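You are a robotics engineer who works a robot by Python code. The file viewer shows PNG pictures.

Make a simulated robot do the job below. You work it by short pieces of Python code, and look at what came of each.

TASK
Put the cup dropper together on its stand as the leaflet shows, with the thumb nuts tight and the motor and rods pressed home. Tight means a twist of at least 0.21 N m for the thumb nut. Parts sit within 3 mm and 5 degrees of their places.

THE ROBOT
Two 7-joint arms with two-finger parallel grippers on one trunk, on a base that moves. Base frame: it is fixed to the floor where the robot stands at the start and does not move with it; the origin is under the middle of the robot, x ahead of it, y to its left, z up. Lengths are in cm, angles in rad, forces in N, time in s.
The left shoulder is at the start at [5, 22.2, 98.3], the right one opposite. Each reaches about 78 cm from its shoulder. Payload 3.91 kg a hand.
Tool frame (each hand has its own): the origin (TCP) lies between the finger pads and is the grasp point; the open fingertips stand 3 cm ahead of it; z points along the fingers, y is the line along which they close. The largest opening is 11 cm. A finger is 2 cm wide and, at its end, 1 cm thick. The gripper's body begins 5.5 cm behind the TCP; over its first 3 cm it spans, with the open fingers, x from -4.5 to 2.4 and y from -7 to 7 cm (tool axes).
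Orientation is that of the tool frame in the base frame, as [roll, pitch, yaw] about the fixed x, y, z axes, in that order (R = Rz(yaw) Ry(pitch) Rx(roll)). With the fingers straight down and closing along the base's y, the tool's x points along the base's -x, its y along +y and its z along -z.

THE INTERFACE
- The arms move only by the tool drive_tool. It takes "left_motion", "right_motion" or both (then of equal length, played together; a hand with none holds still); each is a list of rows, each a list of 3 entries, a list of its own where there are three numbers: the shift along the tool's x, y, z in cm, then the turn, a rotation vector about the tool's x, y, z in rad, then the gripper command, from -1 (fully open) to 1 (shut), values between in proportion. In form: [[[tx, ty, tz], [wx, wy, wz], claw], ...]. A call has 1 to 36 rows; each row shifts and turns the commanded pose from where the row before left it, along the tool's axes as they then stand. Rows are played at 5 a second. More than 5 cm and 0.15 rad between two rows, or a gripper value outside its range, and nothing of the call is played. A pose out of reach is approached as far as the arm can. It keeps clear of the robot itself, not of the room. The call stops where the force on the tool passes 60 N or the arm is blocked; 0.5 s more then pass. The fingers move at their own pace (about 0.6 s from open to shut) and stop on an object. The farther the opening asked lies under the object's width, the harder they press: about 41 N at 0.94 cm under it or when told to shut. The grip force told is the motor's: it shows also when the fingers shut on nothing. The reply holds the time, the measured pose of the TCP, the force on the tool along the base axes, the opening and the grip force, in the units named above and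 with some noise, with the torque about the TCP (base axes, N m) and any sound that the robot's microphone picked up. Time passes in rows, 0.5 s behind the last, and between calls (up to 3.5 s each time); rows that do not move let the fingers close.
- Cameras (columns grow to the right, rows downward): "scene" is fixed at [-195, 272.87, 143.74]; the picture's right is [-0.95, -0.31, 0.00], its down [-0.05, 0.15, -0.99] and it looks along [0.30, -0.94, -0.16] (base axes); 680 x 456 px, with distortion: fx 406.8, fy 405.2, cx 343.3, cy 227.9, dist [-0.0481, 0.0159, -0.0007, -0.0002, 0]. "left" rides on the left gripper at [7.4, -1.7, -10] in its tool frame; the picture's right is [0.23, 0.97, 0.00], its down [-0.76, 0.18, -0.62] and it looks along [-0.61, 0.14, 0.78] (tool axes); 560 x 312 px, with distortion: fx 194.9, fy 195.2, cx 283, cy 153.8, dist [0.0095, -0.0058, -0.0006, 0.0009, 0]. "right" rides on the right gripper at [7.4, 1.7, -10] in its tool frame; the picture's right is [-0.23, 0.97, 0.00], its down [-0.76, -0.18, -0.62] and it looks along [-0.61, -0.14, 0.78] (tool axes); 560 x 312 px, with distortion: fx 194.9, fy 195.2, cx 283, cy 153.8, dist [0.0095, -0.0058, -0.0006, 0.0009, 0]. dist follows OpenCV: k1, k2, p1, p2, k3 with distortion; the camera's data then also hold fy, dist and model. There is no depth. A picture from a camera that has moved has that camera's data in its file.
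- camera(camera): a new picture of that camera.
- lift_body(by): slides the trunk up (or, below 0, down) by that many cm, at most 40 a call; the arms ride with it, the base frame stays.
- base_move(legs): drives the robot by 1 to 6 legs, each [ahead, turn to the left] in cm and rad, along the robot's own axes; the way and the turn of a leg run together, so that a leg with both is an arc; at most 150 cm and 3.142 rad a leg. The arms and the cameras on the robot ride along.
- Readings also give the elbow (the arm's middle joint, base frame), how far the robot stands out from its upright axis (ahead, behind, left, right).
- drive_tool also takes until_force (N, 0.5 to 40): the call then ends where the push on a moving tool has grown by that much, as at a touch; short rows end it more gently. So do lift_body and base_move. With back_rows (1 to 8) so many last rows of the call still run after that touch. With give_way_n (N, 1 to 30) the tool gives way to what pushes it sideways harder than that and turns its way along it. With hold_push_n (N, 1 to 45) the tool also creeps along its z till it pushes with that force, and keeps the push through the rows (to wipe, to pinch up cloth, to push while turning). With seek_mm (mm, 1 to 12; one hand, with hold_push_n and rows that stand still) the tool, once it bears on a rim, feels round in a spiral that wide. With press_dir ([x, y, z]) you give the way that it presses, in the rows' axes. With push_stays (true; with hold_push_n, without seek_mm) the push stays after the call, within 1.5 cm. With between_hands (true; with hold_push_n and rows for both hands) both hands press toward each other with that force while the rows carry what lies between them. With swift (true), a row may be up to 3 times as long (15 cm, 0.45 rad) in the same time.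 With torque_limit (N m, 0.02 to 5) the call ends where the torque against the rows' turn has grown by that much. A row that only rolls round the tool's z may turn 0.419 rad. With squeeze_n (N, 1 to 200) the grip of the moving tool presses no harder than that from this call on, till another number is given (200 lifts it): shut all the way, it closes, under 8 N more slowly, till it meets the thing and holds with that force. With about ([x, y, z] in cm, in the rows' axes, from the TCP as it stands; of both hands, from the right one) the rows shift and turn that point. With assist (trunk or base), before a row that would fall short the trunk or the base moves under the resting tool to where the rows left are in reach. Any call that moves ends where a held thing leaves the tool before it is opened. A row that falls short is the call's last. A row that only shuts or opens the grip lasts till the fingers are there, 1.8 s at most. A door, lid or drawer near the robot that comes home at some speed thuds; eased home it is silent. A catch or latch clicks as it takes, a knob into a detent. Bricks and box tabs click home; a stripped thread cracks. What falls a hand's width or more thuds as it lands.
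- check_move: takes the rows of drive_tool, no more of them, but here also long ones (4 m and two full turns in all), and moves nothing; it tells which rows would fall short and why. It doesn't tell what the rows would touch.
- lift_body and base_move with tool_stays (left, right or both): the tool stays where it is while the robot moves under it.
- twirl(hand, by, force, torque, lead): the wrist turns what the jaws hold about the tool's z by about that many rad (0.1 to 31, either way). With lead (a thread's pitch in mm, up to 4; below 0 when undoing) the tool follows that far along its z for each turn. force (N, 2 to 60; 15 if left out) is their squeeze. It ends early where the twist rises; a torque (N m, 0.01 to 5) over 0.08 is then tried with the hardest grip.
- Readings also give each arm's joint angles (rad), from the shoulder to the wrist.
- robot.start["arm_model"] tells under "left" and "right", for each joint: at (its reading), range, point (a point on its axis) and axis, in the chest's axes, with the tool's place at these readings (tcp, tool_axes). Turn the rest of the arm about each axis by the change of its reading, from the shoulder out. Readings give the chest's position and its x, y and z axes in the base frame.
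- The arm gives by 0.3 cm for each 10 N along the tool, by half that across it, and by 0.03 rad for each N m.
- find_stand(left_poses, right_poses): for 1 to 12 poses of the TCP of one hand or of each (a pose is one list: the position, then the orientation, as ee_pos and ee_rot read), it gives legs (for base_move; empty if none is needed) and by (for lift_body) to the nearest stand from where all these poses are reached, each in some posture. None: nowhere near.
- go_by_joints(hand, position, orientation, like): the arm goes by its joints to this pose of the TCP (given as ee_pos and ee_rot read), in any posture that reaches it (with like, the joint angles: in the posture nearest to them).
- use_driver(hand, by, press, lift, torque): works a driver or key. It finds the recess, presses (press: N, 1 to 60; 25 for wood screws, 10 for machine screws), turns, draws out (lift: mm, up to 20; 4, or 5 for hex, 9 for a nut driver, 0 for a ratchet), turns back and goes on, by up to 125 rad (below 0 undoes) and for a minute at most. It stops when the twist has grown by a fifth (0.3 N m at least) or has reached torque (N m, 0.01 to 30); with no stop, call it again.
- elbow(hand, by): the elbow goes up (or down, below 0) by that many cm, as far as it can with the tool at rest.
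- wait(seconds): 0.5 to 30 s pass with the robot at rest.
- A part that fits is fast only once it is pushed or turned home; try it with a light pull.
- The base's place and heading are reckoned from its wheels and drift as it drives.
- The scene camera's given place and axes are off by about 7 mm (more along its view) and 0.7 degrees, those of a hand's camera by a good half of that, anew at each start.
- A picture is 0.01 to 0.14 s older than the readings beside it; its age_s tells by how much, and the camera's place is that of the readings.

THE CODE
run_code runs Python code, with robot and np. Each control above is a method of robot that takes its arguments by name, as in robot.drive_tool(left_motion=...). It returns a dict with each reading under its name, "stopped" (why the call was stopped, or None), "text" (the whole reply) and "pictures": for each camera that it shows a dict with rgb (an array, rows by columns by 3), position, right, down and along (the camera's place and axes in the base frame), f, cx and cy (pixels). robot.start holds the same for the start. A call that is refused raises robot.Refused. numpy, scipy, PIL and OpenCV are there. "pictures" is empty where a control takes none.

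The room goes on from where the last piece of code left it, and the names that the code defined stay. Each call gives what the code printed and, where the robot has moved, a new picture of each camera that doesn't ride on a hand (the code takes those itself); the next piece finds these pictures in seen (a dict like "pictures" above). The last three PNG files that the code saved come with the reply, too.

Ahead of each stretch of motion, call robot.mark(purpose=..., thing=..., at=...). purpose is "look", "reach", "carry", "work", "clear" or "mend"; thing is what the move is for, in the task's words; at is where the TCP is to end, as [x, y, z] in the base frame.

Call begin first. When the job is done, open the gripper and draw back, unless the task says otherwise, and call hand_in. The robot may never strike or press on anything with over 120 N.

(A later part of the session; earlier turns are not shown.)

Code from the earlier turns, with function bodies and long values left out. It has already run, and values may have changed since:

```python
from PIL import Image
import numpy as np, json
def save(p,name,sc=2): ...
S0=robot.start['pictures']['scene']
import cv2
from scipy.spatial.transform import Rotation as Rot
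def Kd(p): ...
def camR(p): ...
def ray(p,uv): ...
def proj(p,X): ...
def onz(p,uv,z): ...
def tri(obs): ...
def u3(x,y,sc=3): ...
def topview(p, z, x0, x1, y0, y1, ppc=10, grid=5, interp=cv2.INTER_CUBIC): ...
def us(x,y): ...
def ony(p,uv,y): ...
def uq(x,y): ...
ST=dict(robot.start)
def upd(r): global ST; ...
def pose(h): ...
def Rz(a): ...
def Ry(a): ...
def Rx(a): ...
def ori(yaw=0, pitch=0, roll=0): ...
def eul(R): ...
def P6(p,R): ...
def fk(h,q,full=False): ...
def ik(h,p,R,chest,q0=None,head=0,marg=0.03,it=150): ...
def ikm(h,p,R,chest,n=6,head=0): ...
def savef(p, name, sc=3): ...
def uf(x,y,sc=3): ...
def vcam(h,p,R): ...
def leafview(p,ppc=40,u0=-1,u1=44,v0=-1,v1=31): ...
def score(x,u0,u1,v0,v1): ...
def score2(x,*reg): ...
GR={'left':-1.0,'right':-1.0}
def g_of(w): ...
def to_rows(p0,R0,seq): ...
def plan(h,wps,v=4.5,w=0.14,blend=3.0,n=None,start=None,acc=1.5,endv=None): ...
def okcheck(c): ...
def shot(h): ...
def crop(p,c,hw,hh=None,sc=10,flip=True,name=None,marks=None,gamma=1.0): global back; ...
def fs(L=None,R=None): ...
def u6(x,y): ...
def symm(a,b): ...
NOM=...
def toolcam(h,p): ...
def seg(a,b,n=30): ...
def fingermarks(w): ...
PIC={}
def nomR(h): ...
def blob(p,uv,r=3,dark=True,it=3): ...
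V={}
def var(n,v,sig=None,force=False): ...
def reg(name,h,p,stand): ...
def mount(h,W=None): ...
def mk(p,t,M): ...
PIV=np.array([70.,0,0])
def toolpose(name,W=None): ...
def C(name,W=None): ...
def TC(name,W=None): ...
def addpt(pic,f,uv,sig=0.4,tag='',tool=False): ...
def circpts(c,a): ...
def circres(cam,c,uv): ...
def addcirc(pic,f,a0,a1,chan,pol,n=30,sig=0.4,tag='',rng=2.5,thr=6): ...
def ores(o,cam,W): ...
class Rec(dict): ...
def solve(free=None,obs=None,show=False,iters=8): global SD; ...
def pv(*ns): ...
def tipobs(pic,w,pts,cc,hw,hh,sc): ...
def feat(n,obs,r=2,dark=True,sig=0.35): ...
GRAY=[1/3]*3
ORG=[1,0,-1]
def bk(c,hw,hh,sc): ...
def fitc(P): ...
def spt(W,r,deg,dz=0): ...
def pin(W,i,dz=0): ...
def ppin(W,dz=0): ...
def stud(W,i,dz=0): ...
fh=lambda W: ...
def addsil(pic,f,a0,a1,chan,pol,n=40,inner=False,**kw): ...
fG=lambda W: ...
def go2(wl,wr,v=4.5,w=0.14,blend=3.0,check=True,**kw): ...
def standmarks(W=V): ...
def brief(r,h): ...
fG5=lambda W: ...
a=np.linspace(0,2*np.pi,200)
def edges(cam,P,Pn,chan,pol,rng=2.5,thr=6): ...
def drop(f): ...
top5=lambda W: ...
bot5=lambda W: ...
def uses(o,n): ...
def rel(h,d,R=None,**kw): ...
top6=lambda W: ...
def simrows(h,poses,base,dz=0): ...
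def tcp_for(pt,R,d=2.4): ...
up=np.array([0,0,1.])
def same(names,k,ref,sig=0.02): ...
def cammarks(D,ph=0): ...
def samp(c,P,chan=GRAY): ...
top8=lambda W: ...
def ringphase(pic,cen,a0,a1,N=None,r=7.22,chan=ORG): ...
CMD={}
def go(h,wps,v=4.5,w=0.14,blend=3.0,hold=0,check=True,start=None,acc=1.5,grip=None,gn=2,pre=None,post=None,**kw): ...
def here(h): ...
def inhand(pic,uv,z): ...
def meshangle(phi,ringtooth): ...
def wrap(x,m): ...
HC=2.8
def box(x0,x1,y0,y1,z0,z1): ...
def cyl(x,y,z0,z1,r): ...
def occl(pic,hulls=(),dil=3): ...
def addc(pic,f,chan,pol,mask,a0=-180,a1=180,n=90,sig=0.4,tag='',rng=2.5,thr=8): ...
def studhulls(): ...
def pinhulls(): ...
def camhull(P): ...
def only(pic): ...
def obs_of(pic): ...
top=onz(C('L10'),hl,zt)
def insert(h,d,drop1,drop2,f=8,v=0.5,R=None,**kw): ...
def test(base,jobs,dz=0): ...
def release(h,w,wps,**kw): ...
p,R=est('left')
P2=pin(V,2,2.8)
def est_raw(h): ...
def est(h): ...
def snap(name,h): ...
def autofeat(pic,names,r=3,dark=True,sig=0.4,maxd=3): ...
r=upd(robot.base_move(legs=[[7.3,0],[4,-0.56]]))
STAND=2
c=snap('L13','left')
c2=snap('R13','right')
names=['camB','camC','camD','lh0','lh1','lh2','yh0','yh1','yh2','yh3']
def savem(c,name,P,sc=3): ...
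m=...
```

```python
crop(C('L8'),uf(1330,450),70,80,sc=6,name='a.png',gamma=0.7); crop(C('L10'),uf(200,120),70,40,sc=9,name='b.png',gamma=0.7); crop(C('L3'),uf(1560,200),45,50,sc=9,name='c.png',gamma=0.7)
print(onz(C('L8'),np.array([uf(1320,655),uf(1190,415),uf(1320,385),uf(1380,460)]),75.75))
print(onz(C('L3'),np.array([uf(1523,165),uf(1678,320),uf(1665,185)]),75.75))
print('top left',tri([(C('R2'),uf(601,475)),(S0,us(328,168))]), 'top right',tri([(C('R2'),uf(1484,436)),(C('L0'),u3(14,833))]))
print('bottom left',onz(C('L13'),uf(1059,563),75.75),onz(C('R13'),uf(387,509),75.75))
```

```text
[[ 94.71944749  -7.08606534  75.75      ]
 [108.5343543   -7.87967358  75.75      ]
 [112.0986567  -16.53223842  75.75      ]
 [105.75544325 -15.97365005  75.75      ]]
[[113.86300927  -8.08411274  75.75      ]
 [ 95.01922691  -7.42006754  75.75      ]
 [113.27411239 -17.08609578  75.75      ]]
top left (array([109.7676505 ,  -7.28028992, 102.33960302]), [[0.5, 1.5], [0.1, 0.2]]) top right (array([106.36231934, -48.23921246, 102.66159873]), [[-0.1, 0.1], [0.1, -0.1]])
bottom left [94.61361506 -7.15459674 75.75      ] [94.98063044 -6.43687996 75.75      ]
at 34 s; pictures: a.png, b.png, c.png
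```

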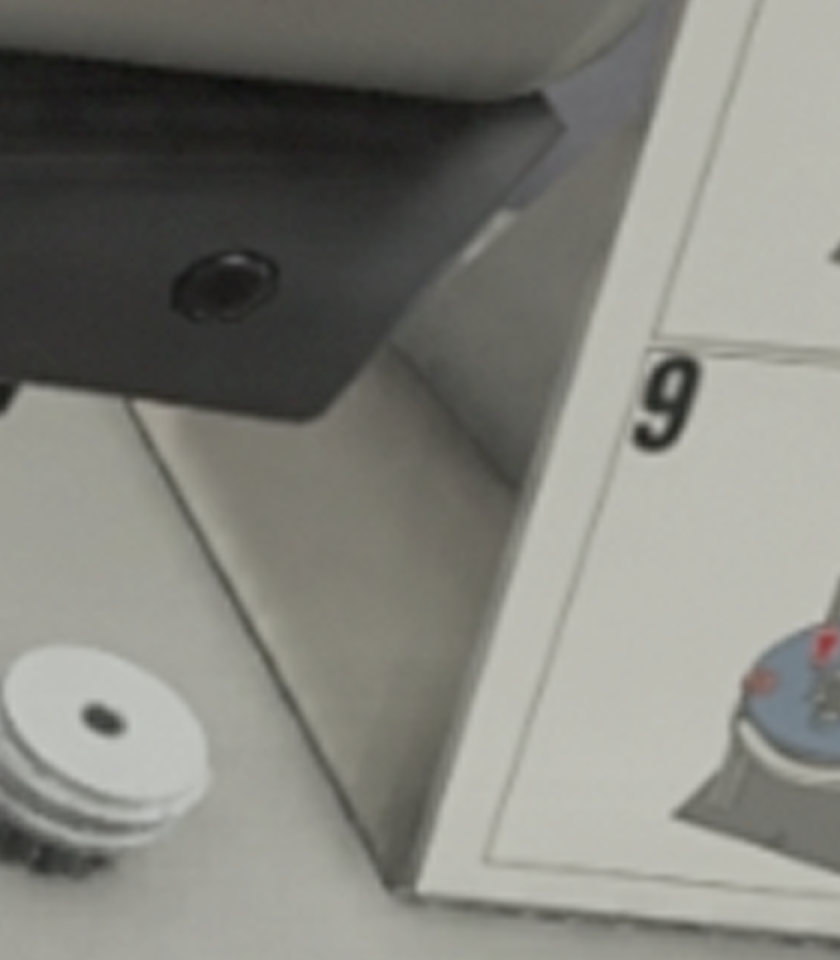

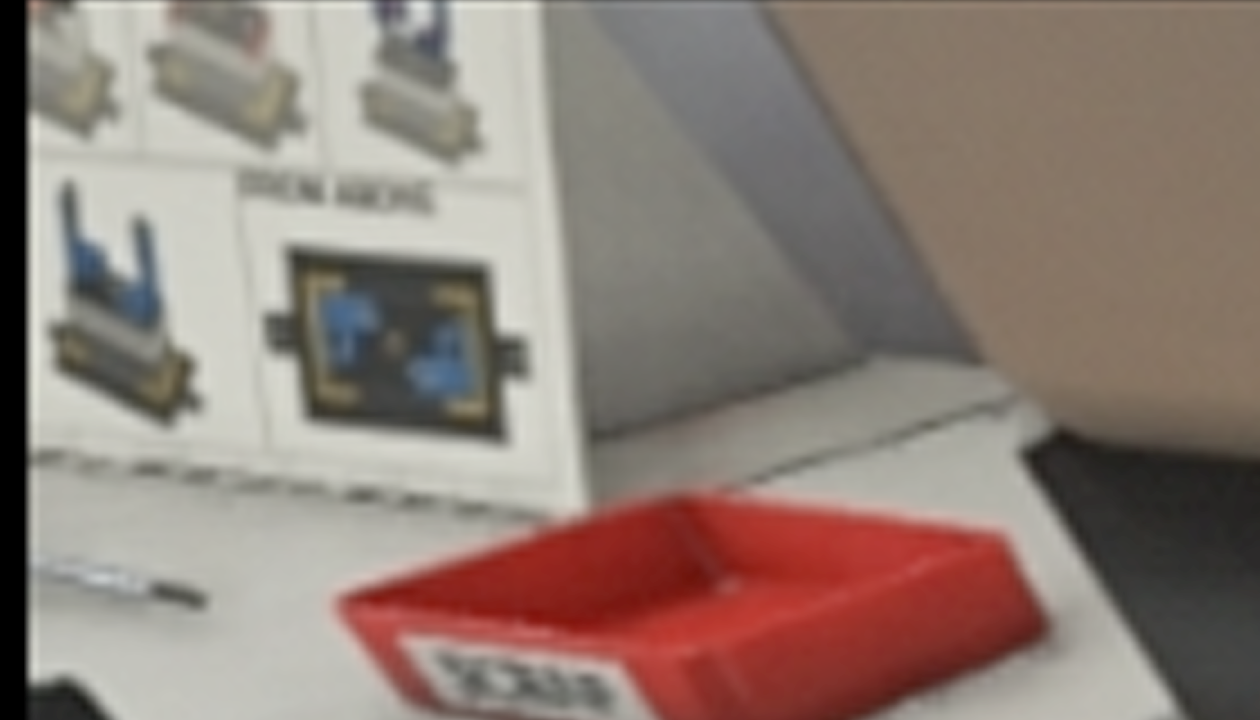

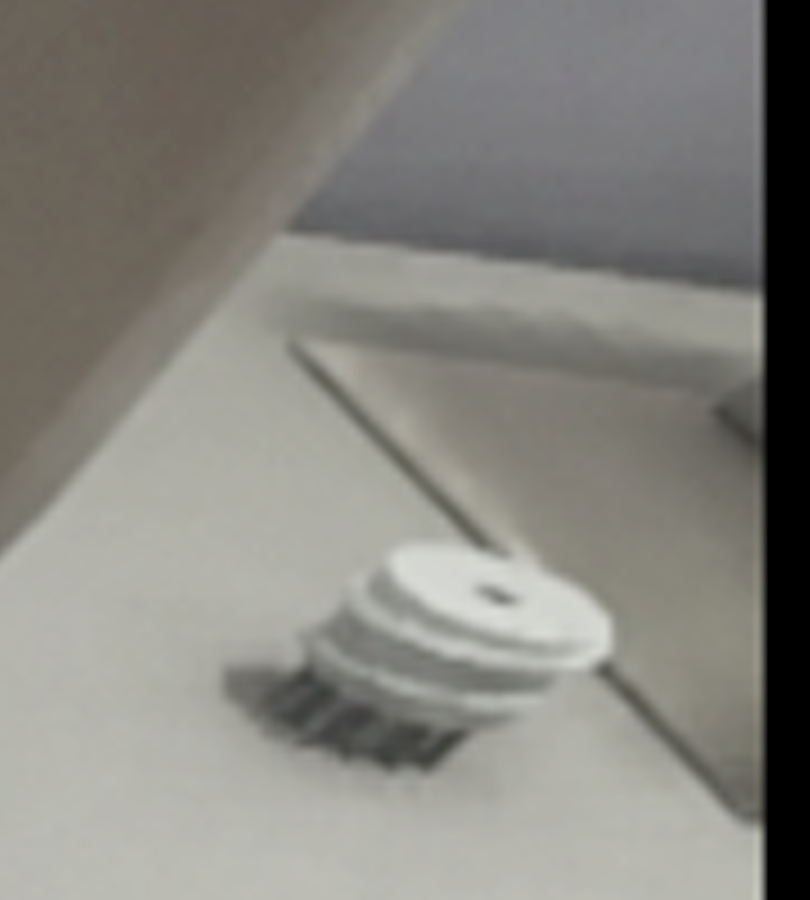

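```python
x,y,hd=ST['robot x, y, heading']; base=(x,y,np.degrees(hd))
jobs=[('D',[95.9,-1.1,77.2],-30,0,pin(V,3,1.7),(-15,-30,-45,-60)),('B',[104.5,8.5,77.2],-15,0,pin(V,1,1.7),(0,-30)),('C',[112,7.6,77.2],-12,15,pin(V,4,1.7),(0,-30)),('E',[116.2,-2.2,77.2],-22,32,pin(V,0,1.7),(10,-10,-30)),('pinion',[118,14,77.5],-6,27,ppin(V,1.9),(-93,87)),('spacer',[108.4,.7,77.2],-20,12,stud(V,0,2),(-10,))]
[print('   ',o) for o in test(base,jobs)]
def gridbox(x0,x1,y0,y1,z0,z1,s=1.0):
    g=np.stack(np.meshgrid(*[np.linspace(a_,b_,max(2,int(abs(b_-a_)/s)+1)) for a_,b_ in((x0,x1),(y0,y1),(z0,z1))],indexing='ij'),-1); m=np.ones(g.shape[:3],bool); m[1:-1,1:-1,1:-1]=False; return g[m]
def handpts(h,w):
    s=-1 if h=='left' else 1
    P=[gridbox(-4.5,2.4,-7,7,-8.5,-5.5),gridbox(-4.8,3.2,-7,7,-13,-8.5),gridbox(4.5,10,s*1.7-2.6,s*1.7+2.6,-14,-8.5),gridbox(-4,4,-4,4,-23,-13,1.5)]
    for t in(-1,1): P+=[gridbox(-1,1,t*w/2,t*(w/2+1),1.3,3,.5),gridbox(-1.2,1.2,t*w/2,t*(w/2+1.8),-5.5,1.3,.6)]
    return np.vstack(P)
def d_cyl(P,x,y,z0,z1,r):
    a_=np.hypot(P[:,0]-x,P[:,1]-y)-r; b_=np.maximum(z0-P[:,2],P[:,2]-z1); return np.where((a_>0)&(b_>0),np.hypot(a_,b_),np.maximum(a_,b_))
LO2=np.array([94.7,-6.5,75.8]); LU2=np.array([-0.05,-0.9987,0]); LV2=np.array([0.4745,-0.0238,0.88]); LN2=np.cross(LU2,LV2)
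def d_leaf(P):
    q=P-LO2; u=q@LU2; v=q@LV2; n=q@LN2; return np.sqrt(np.maximum(0,np.maximum(-u,u-42.5))**2+np.maximum(0,np.maximum(-v,v-30.5))**2+np.maximum(0,np.abs(n)-.3)**2)
OBST={}
def clear(h,p,R,w,skip=(),show=True):
    P=handpts(h,w)@R.T+p; S=V['S']; D={'leaf':d_leaf(P),'table':P[:,2]-75.7,'plate':d_cyl(P,S[0],S[1],70,S[2],10.9)}
    for i in range(3): s=stud(V,i); D['stud%d'%i]=d_cyl(P,s[0],s[1],S[2],S[2]+5.35,0.42)
    for n,c_ in OBST.items(): D[n]=d_cyl(P,*c_)
    out=sorted((round(float(v.min()),2),k) for k,v in D.items() if k not in skip)
    return out[:4]
OBST.update(camA=(*pin(V,2)[:2],89,92,1.72),camB=(104.42,8.46,75,78.5,1.72),camC=(111.93,7.6,75,78.5,1.72),camD=(95.85,-1.11,75,78.5,1.72),camE=(116.2,-2.2,75,78.5,1.72),sp1=(108.4,.68,75,78.6,.7),sp2=(88.9,-14.9,75,78.6,.7),sp3=(81.4,-35.6,75,78.6,.7),pinion=(117.9,14,75,78.7,1.4),lid=(89.7,25.2,75,78.2,11))
for nm,pk,yk,tilt,pl,ypl in jobs:
    R=ori(yk,tilt); print(nm,clear('left',tcp_for(pk,R,3),R,4.8),clear('left',tcp_for(pk,R,3)+4*up,R,5.5))
    for yy in ypl: R=ori(yy,tilt); print('      place',yy,clear('left',tcp_for(pl,R,3),R,4.2 if nm!='pinion' else 2))
```

```text
D@-15:ok
    D@-30:ok
    D@-45:ok
    D@-60:ok
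    B@0:ok
    B@-30:ok
    C@0:ok
    C@-30:ok
    E@10:ok
    E@-10:ok
    E@-30:ok
    pinion@-93:ok
    pinion@87:ok
    spacer@-10:ok
D [(0.65, 'camD'), (1.46, 'leaf'), (1.5, 'table'), (4.81, 'plate')] [(2.73, 'leaf'), (2.88, 'camD'), (5.5, 'table'), (5.96, 'plate')]
      place -15 [(0.47, 'stud2'), (1.42, 'camA'), (1.7, 'plate'), (6.46, 'stud1')]
      place -30 [(0.7, 'stud2'), (1.52, 'camA'), (1.7, 'plate'), (6.5, 'stud1')]
      place -45 [(1.68, 'stud2'), (1.7, 'plate'), (2.14, 'camA'), (7.33, 'stud1')]
      place -60 [(1.7, 'plate'), (2.48, 'stud2'), (3.07, 'camA'), (8.31, 'stud0')]
B [(0.62, 'camB'), (1.5, 'table'), (4.46, 'sp1'), (4.65, 'camC')] [(2.87, 'camB'), (5.5, 'sp1'), (5.5, 'table'), (5.6, 'camC')]
      place 0 [(1.7, 'plate'), (3.94, 'camA'), (4.96, 'stud1'), (5.53, 'stud0')]
      place -30 [(1.7, 'plate'), (2.29, 'camA'), (5.76, 'stud1'), (6.76, 'stud0')]
C [(0.67, 'camC'), (1.24, 'table'), (2.65, 'sp1'), (3.59, 'pinion')] [(2.7, 'camC'), (3.99, 'sp1'), (4.62, 'pinion'), (5.24, 'table')]
      place 0 [(1.44, 'plate'), (4.07, 'stud2'), (5.56, 'camA'), (7.08, 'stud0')]
      place -30 [(1.44, 'plate'), (2.49, 'stud2'), (5.6, 'stud0'), (6.79, 'camA')]
E [(0.68, 'camE'), (0.97, 'table'), (2.47, 'leaf'), (4.1, 'camC')] [(1.48, 'leaf'), (2.46, 'camE'), (4.97, 'table'), (5.87, 'camC')]
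      place 10 [(1.17, 'plate'), (2.03, 'stud2'), (2.63, 'stud0'), (4.44, 'stud1')]
      place -10 [(1.17, 'plate'), (2.85, 'stud0'), (3.81, 'camA'), (4.4, 'stud2')]
      place -30 [(1.17, 'plate'), (1.73, 'stud1'), (2.07, 'stud0'), (3.69, 'camA')]
pinion [(0.99, 'pinion'), (1.35, 'table'), (2.59, 'camC'), (4.85, 'camB')] [(2.76, 'pinion'), (4.58, 'camC'), (5.35, 'table'), (8.79, 'camB')]
      place -93 [(0.04, 'camA'), (1.45, 'plate'), (3.64, 'stud1'), (7.1, 'stud2')]
      place 87 [(0.92, 'camA'), (1.45, 'plate'), (3.63, 'stud2'), (7.11, 'stud1')]
spacer [(1.29, 'table'), (1.55, 'leaf'), (1.68, 'sp1'), (1.88, 'camC')] [(0.83, 'leaf'), (3.25, 'sp1'), (3.57, 'camC'), (4.81, 'camB')]
      place -10 [(1.68, 'stud0'), (1.79, 'plate'), (8.06, 'stud2'), (8.42, 'camA')]
at 34 s; pictures: scene
```

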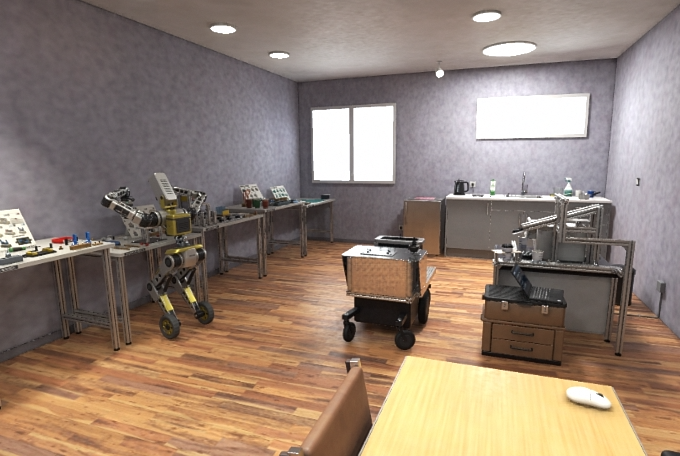

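```python
def pathclear(h,wps,skip=(),v=4.5,w=0.14,blend=3.0,start=None):
    rows,seq=plan(h,wps,v,w,blend,start=start or est(h),n=30); D={}
    for p,R,g in seq:
        for d,k in clear(h,p,R,(1-g)*5.5,skip): D[k]=min(D.get(k,99),d)
    return sorted((d,k) for k,d in D.items())[:5]
def safego(h,wps,skip=(),lim=0.5,**kw):
    pc=pathclear(h,wps,skip,**{k:kw[k] for k in('v','w','blend','start') if k in kw}); print('clear',pc)
    if pc[0][0]<lim: raise RuntimeError('too close')
    return go(h,wps,**kw)
D=V['camD']; Rk=ori(-45,0); t=tcp_for(D-[0,0,1.3],Rk,3)
robot.mark(purpose='reach',thing='cam gear',at=t.tolist())
r=safego('left',[(t+[-2,1.5,13],Rk),(t+[0,0,7],Rk),(t+[0,0,4],Rk)],lim=1.5)
c=snap('L14','left'); savem(c,'l.png',np.array([V[n] for n in ['camB','camC','camD','sp1','sp2']]))
crop(c,proj(c,D-[0,0,1]),30,26,sc=18,name='a.png',marks=[proj(c,cammarks(D))],gamma=0.6);
```

```text
clear [(2.91, 'camD'), (3.55, 'leaf'), (5.52, 'table'), (7.14, 'stud0'), (7.24, 'plate')]
left t 36.0 pos [95.96 -1.35 84.41] ypr [-45.1  -0.1  -0.1] F [-0.4, -0.1, 0.1] T [-0.03, -0.02, -0.02] w 5.47 gf 0.1 stopped: None
   q [1.855, 0.354, -1.887, 1.229, -1.244, 1.464, -2.889] elbow [79.82, 22.56, 105.72] chest [41.19, -0.16, 98.33]
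   >> stops so far: 1
   est-aim [ 0.14 -0.25  0.09] [-0.02  0.03 -0.1 ]
at 36 s; pictures: scene, l.png, a.png
```

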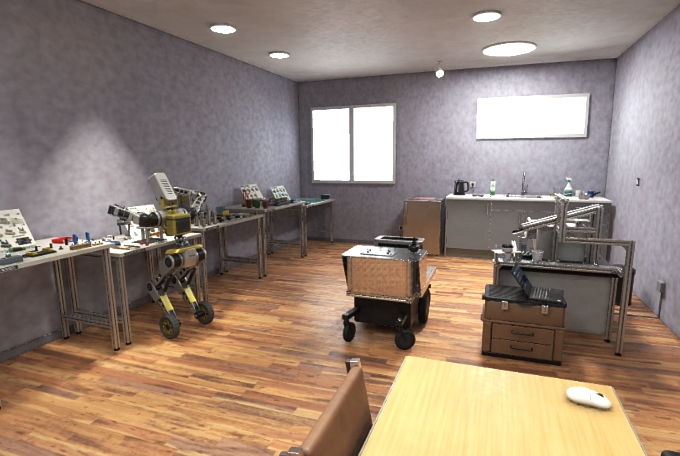

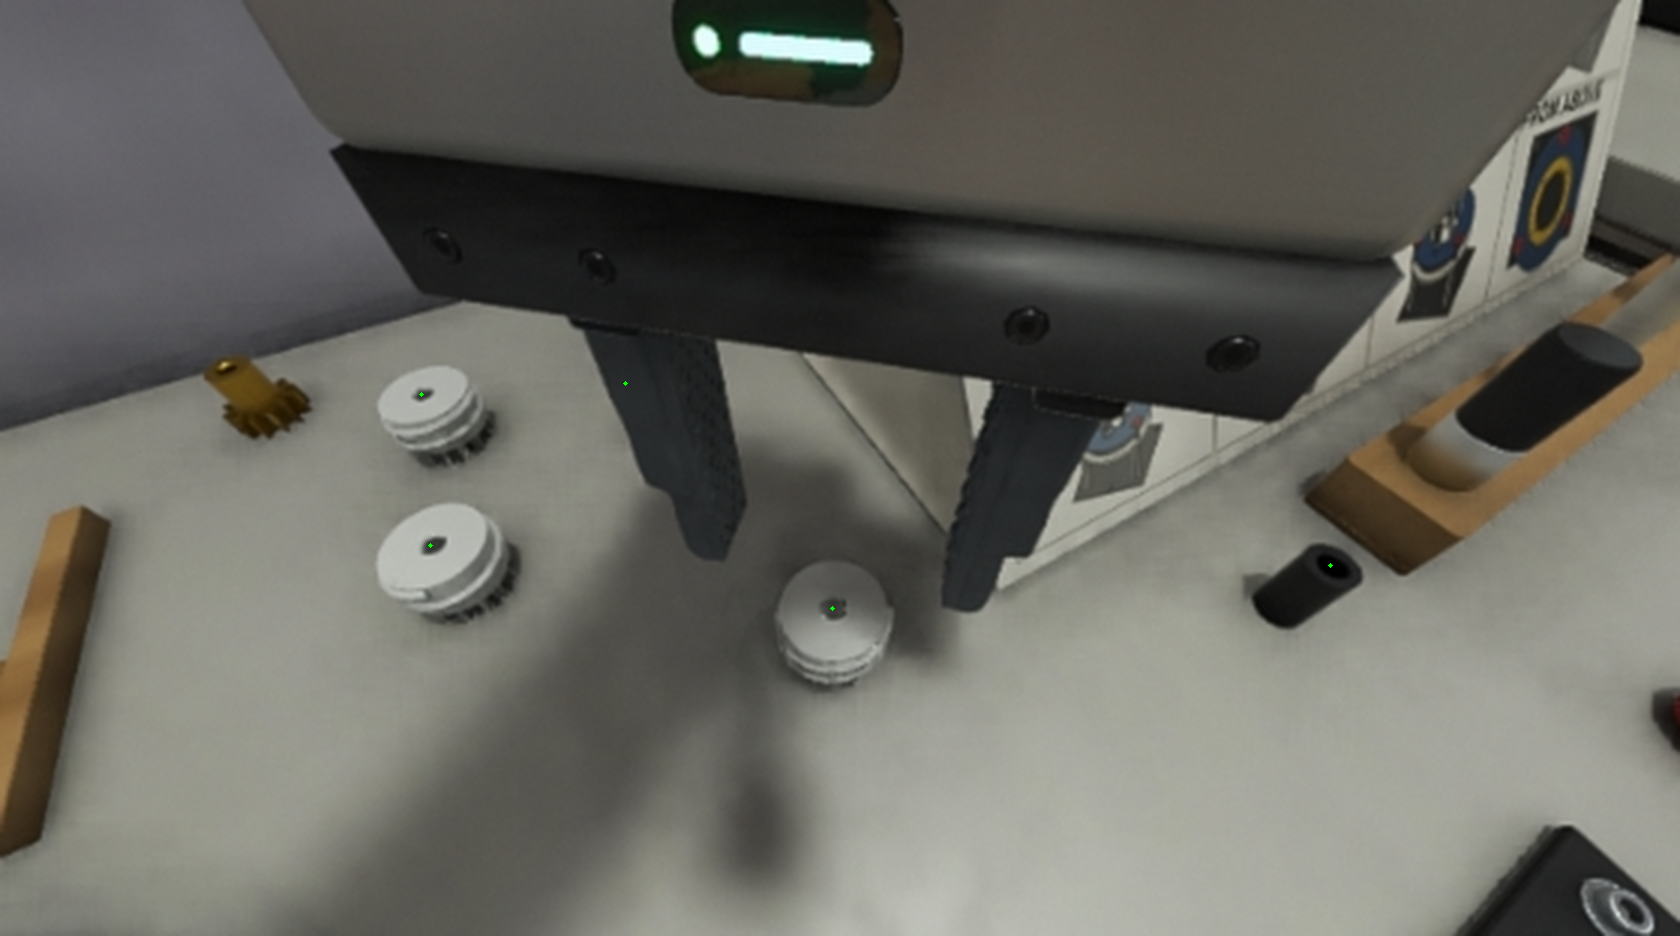

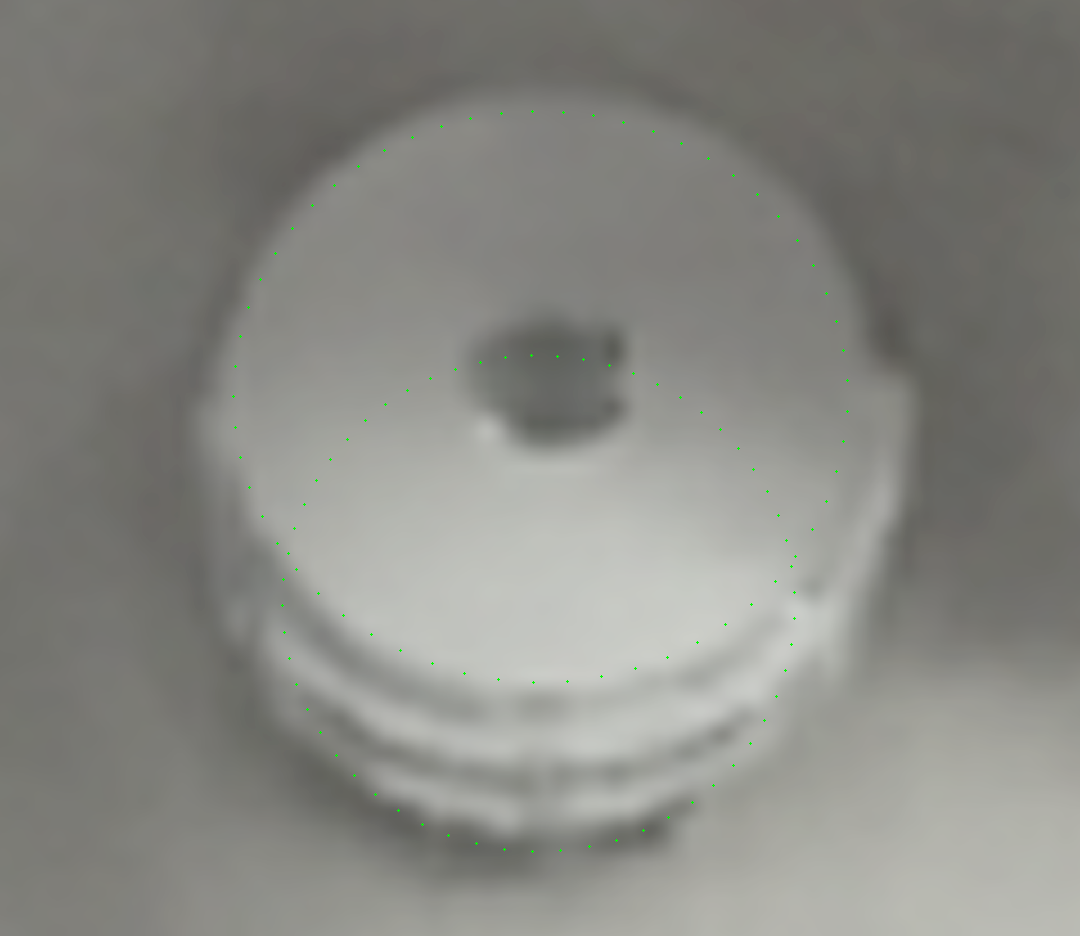

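```python
autofeat('L14',['camB','camC','camD'],r=5); feat('sp2',[('L14',uf(1333,565))],r=0); feat('pinion',[('L14',uf(228,368))],r=0)
solve(show=1.0); pv('st2','camB','camC','camD','sp2','pinion','pic_L14','cam_left')
ZT=75.72
def unroll(pic,cen,r=1.38,z0=0.0,z1=1.0,span=70,zb=None):
    c=C(pic); zb=ZT if zb is None else zb; a0=np.degrees(np.arctan2(c['position'][1]-cen[1],c['position'][0]-cen[0]))
    an=a0+np.arange(-span,span+.1,0.5); zs=np.linspace(z1,z0,21)
    return an,np.array([samp(c,circpts([cen[0],cen[1],zb+z,r],np.radians(an))) for z in zs])
def camphase(pic,cen,rows=slice(12,20),**kw):
    an,I=unroll(pic,cen,**kw); v=I[rows].mean(0); v=np.log(v+5); v=v-np.convolve(np.pad(v,30,mode='edge'),np.ones(61)/61,'valid'); w=np.hanning(len(v)); z=(w*v*np.exp(12j*np.radians(an))).sum()/w.sum()
    return round(np.degrees(np.angle(z))/12%30,1),round(abs(z),3)
def unrollpic(items,name):
    ims=[]
    for pic,cen,kw in items:
        an,I=unroll(pic,cen,**kw); I=np.nan_to_num(I); I=(255*np.clip((I-I.min())/(np.percentile(I,90)-I.min()),0,1)**0.7).astype(np.uint8); im=cv2.cvtColor(cv2.resize(I,(len(an)*4,126),interpolation=cv2.INTER_CUBIC),cv2.COLOR_GRAY2RGB)
        for t_ in np.arange(np.ceil(an[0]/10)*10,an[-1],10):
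            x_=int((t_-an[0])*8+2); cv2.line(im,(x_,0),(x_,8),(255,0,0),1); cv2.putText(im,'%d'%(t_%360),(x_-12,22),0,0.4,(255,0,0),1)
        cv2.putText(im,pic,(2,120),0,0.5,(0,255,0),1); ims.append(im)
    Image.fromarray(np.vstack(ims)).save(name)
items=[('L9',V['camA'],{}),('L8',V['camD'],{}),('L3',V['camD'],{}),('R13',V['camD'],{}),('L8',V['camB'],{}),('L14',V['camB'],{}),('L14',V['camC'],{}),('L14',V['pinion'],{})]
for pic,cen,kw in items: print(pic,np.round(cen,1),camphase(pic,cen))
unrollpic(items,'a.png')
crop(C('L14'),uf(260,395),25,20,sc=22,name='b.png',gamma=0.6);
```

```text
camB [-1.1 -0.1]   camC [-0.7 -0.2]   camD [-0.9  0.6]
   R3 studbase2 2 rms 1.03 [-0.8 -1.2]
st2 [-0.0089  0.0424  0.0002] +- [0.0429 0.0469 0.0012]
camB [104.41   8.45  78.51] +- [0.09 0.05 0.08]
camC [111.92   7.6   78.51] +- [0.11 0.07 0.08]
camD [95.86 -1.14 78.51] +- [0.06 0.05 0.08]
sp2 [ 88.87 -14.89  78.58] +- [0.08 0.09 0.11]
pinion [117.86  14.05  78.49] +- [0.33 0.2  0.22]
pic_L14 [ 0.    0.03  0.01  0.   -0.   -0.  ] +- [0.04 0.04 0.04 0.   0.   0.  ]
cam_left [ 0.4376  0.1473 -0.1108 -0.0034 -0.0005  0.0015] +- [0.0373 0.0334 0.0527 0.001  0.0011 0.0011]
L9 [93.3 10.1 78.5] (np.float64(3.2), np.float64(0.075))
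L8 [95.9 -1.1 78.5] (np.float64(27.9), np.float64(0.056))
L3 [95.9 -1.1 78.5] (np.float64(2.3), np.float64(0.009))
R13 [95.9 -1.1 78.5] (np.float64(19.0), np.float64(0.021))
L8 [104.4   8.4  78.5] (np.float64(25.3), np.float64(0.011))
L14 [104.4   8.4  78.5] (np.float64(9.1), np.float64(0.07))
L14 [111.9   7.6  78.5] (np.float64(10.8), np.float64(0.067))
L14 [117.9  14.1  78.5] (np.float64(1.4), np.float64(0.037))
at 36 s; pictures: a.png, b.png
```

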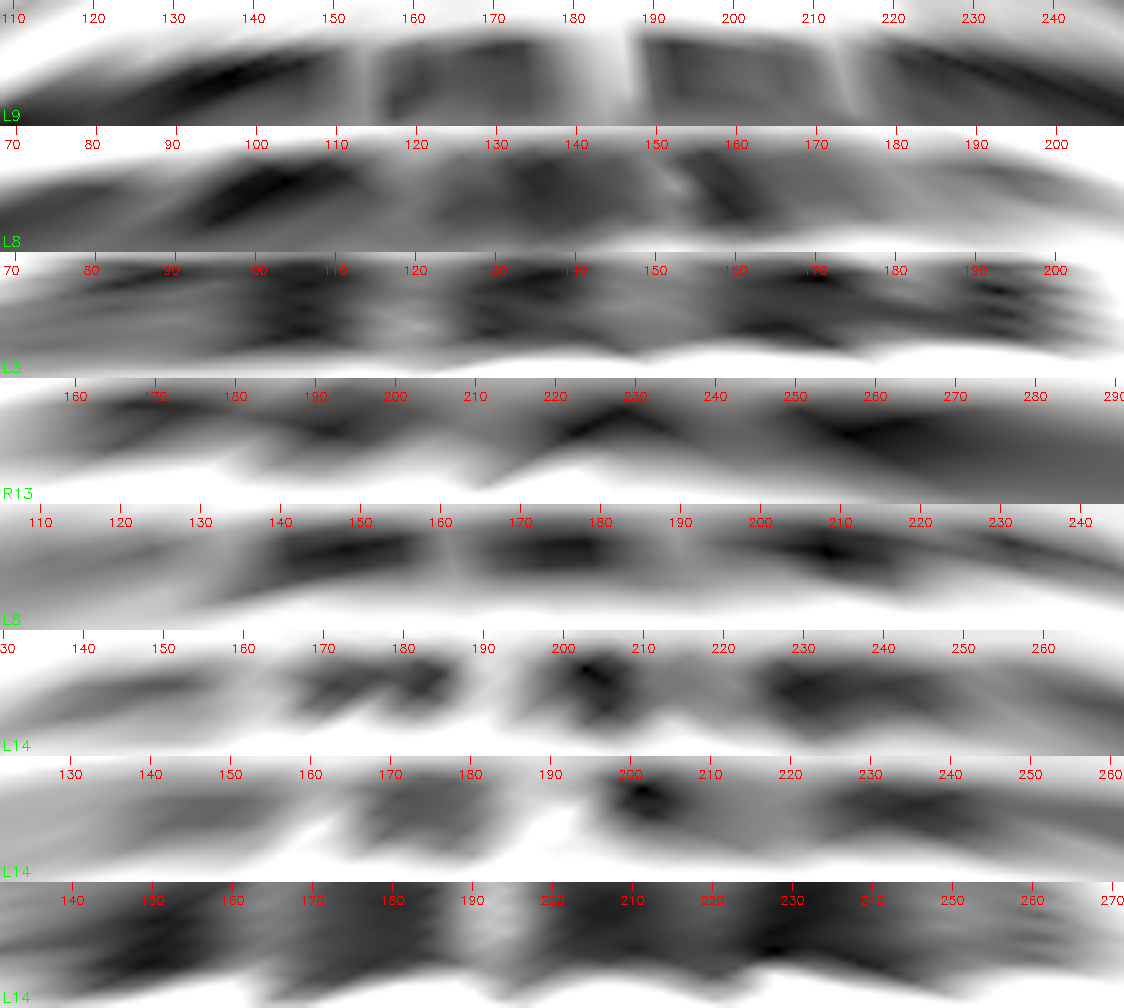

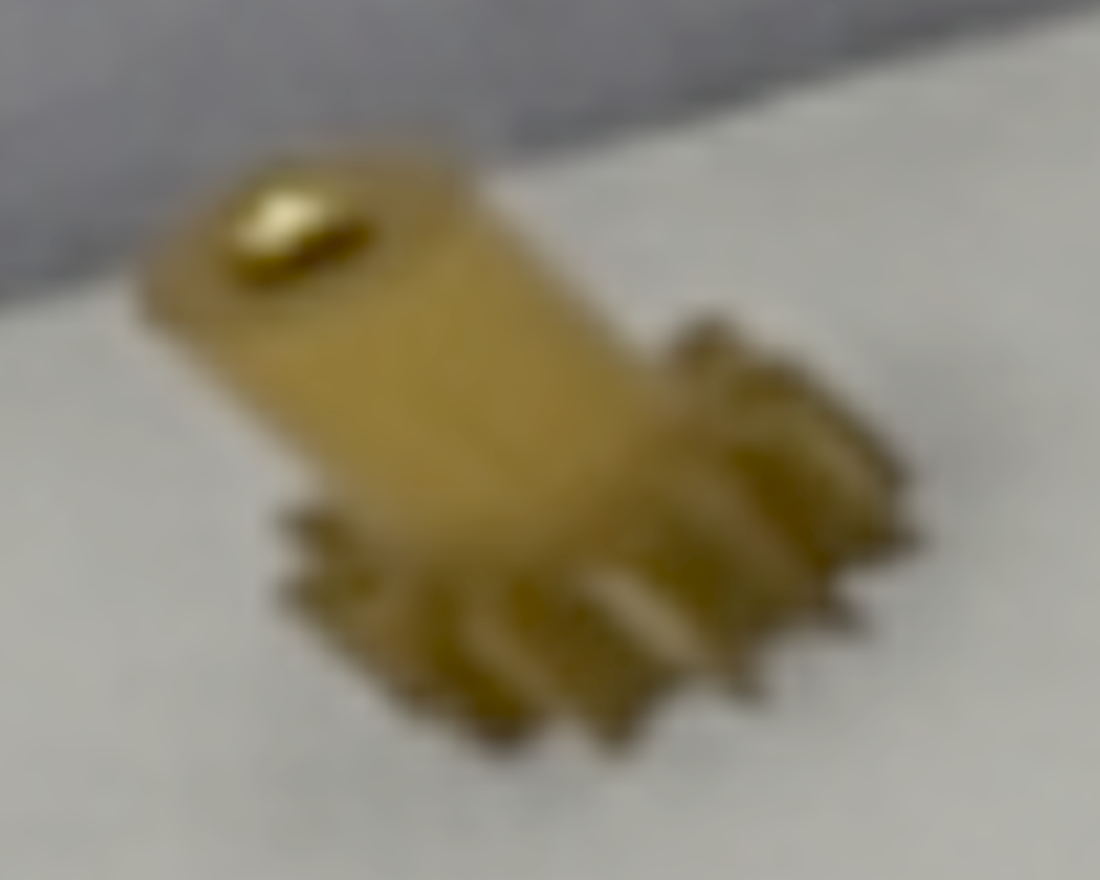

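```python
def nowpose(pic):  # tool pose refined by the picture
    return toolpose(pic)
D=V['camD']; Rk=ori(-45,0); t=tcp_for(D-[0,0,1.3],Rk,3)
r=go('left',[(t+[0,0,2.0],Rk,g_of(4.9)),(t,Rk,g_of(4.6))],v=2,blend=1,grip=1.0,start=toolpose('L14'))
c=snap('L15','left'); crop(c,proj(c,D-[0,0,1]),50,40,sc=12,name='a.png',marks=[proj(c,cammarks(D))],gamma=0.6); print(t,toolpose('L15')[0])
unrollpic([('L15',D,{})],'b.png')
print([ (i,round(meshangle(72*i+np.degrees(V['S'][3]),2.17),1)) for i in range(5)], meshangle(180+np.degrees(V['S'][3]),2.17), V['S'][3])
print(ringphase('L12',V['G8'],-60,110,72),ringphase('R12',V['G8'],-170,100,72),ringphase('L13',V['G8'],-30,50,72))
```

```text
left t 37.9 pos [95.8  -1.06 80.16] ypr [-45.   -0.   -0.2] F [0.5, -0.2, 0.4] T [-0.04, -0.03, 0.0] w 3.28 gf 40.7 stopped: None
   q [1.787, 0.37, -1.911, 1.265, -1.293, 1.389, -2.868] elbow [80.19, 23.11, 103.82] chest [41.19, -0.16, 98.33]
   >> stops so far: 1
   est-aim [-0.11  0.16 -0.09] [-0.04  0.09 -0.03]
[95.86080672 -1.13552944 80.21082444] [95.75243563 -0.97615189 80.12189589]
[(0, np.float64(12.3)), (1, np.float64(12.3)), (2, np.float64(12.3)), (3, np.float64(12.3)), (4, np.float64(12.3))] 12.338984787151503 -0.04998268601575522
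[(72, np.float64(8.1), np.float64(1.99))] [(72, np.float64(8.5), np.float64(2.0))] [(72, np.float64(12.4), np.float64(2.02))]
at 38 s; pictures: scene, a.png, b.png
```

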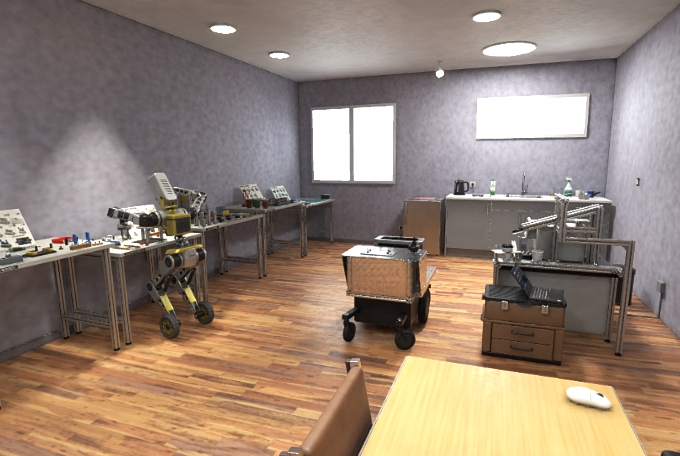

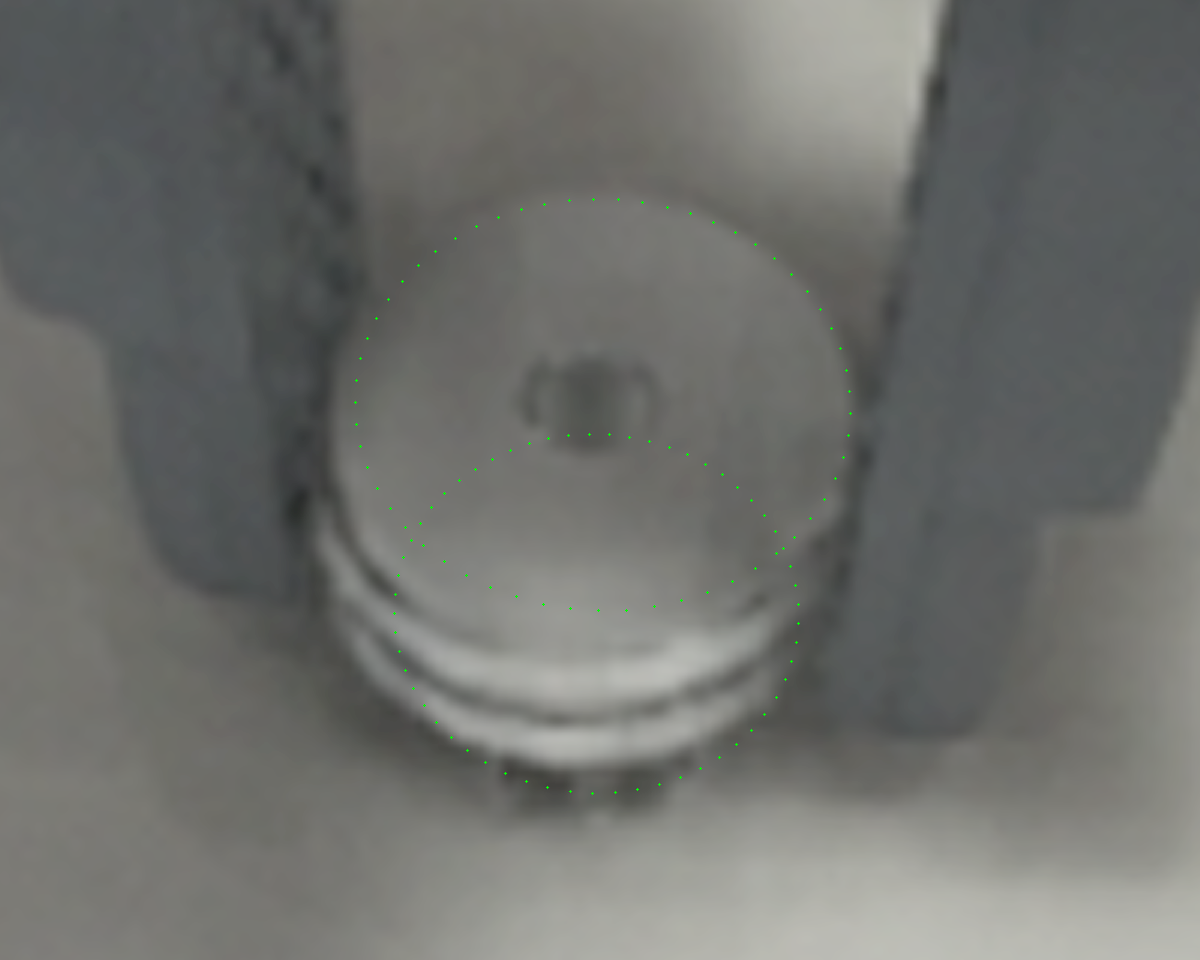

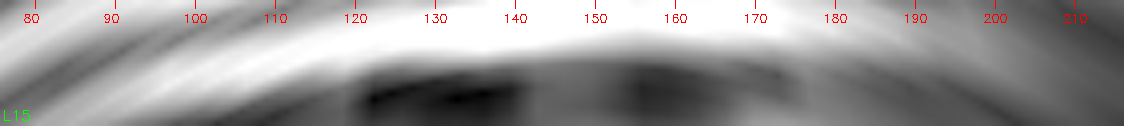

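```python
def here(h,pic=None):
    e=toolpose(pic) if pic else est(h)
    if CMD.get(h) is None: return e
    p,R=CMD[h]; return p+0.5*(e[0]-p),Rot.from_rotvec(0.6*Rot.from_matrix(e[1]@R.T).as_rotvec()).as_matrix()@R
b=bk(proj(c,D-[0,0,1]),50,40,12); hl=b(588,403)
off,Rg=inhand('L15',hl,V['zcam'][0]); print(off)
del OBST['camD']; MESH=11.8
Rp=Rz(wrap(MESH-149.5,30)-30)@Rg
hov=pin(V,3,V['hpin'][0]+0.7+HC)-Rp@off; seat=pin(V,3,HC)-Rp@off
p,R=here('left')
robot.mark(purpose='carry',thing='cam gear',at=seat.tolist())
r=safego('left',[(p+[0,0,4],R),([92,1,96],R),([86,0,101.5],R),(hov+[2,0.5,4.7],Rp),(hov+[0,0,3.2],Rp),(hov,Rp)],blend=2.2,acc=2,hold=1)
def hoverpic(name,h,off,hw=110,hh=70,sc=7):
    global top,bb
    c=snap(name,h); pt,Rt=toolpose(name); top=pt+Rt@off; cc=proj(c,top-[0,0,2])
    crop(c,cc,hw,hh,sc=sc,name='a.png',marks=[proj(c,cammarks(top)),(proj(c,standmarks()),(0,255,255)),(proj(c,circpts(top8(V),a)),(0,255,255))],gamma=0.7); bb=bk(cc,hw,hh,sc); return c
c=hoverpic('L16','left',off); savef(c,'l.png')
```

```text
[-0.08499368  0.03133418  1.61102568]
clear [(2.05, 'table'), (2.42, 'leaf'), (2.9, 'stud2'), (3.99, 'stud0'), (4.29, 'camA')]
left t 41.3 pos [64.7  -7.   96.59] ypr [-62.5   0.2  -0.3] F [-0.6, -0.6, 0.5] T [-0.02, -0.03, -0.02] w 3.28 gf 40.7 stopped: None
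   q [2.288, 0.246, -1.566, 2.004, -0.859, 1.447, -2.292] elbow [73.87, 20.52, 117.78] chest [41.15, -0.24, 98.46]
   >> stops so far: 1
   est-aim [-0.06  0.12 -0.14] [-0.22  0.01  0.24]
at 41 s; pictures: scene, a.png, l.png
```

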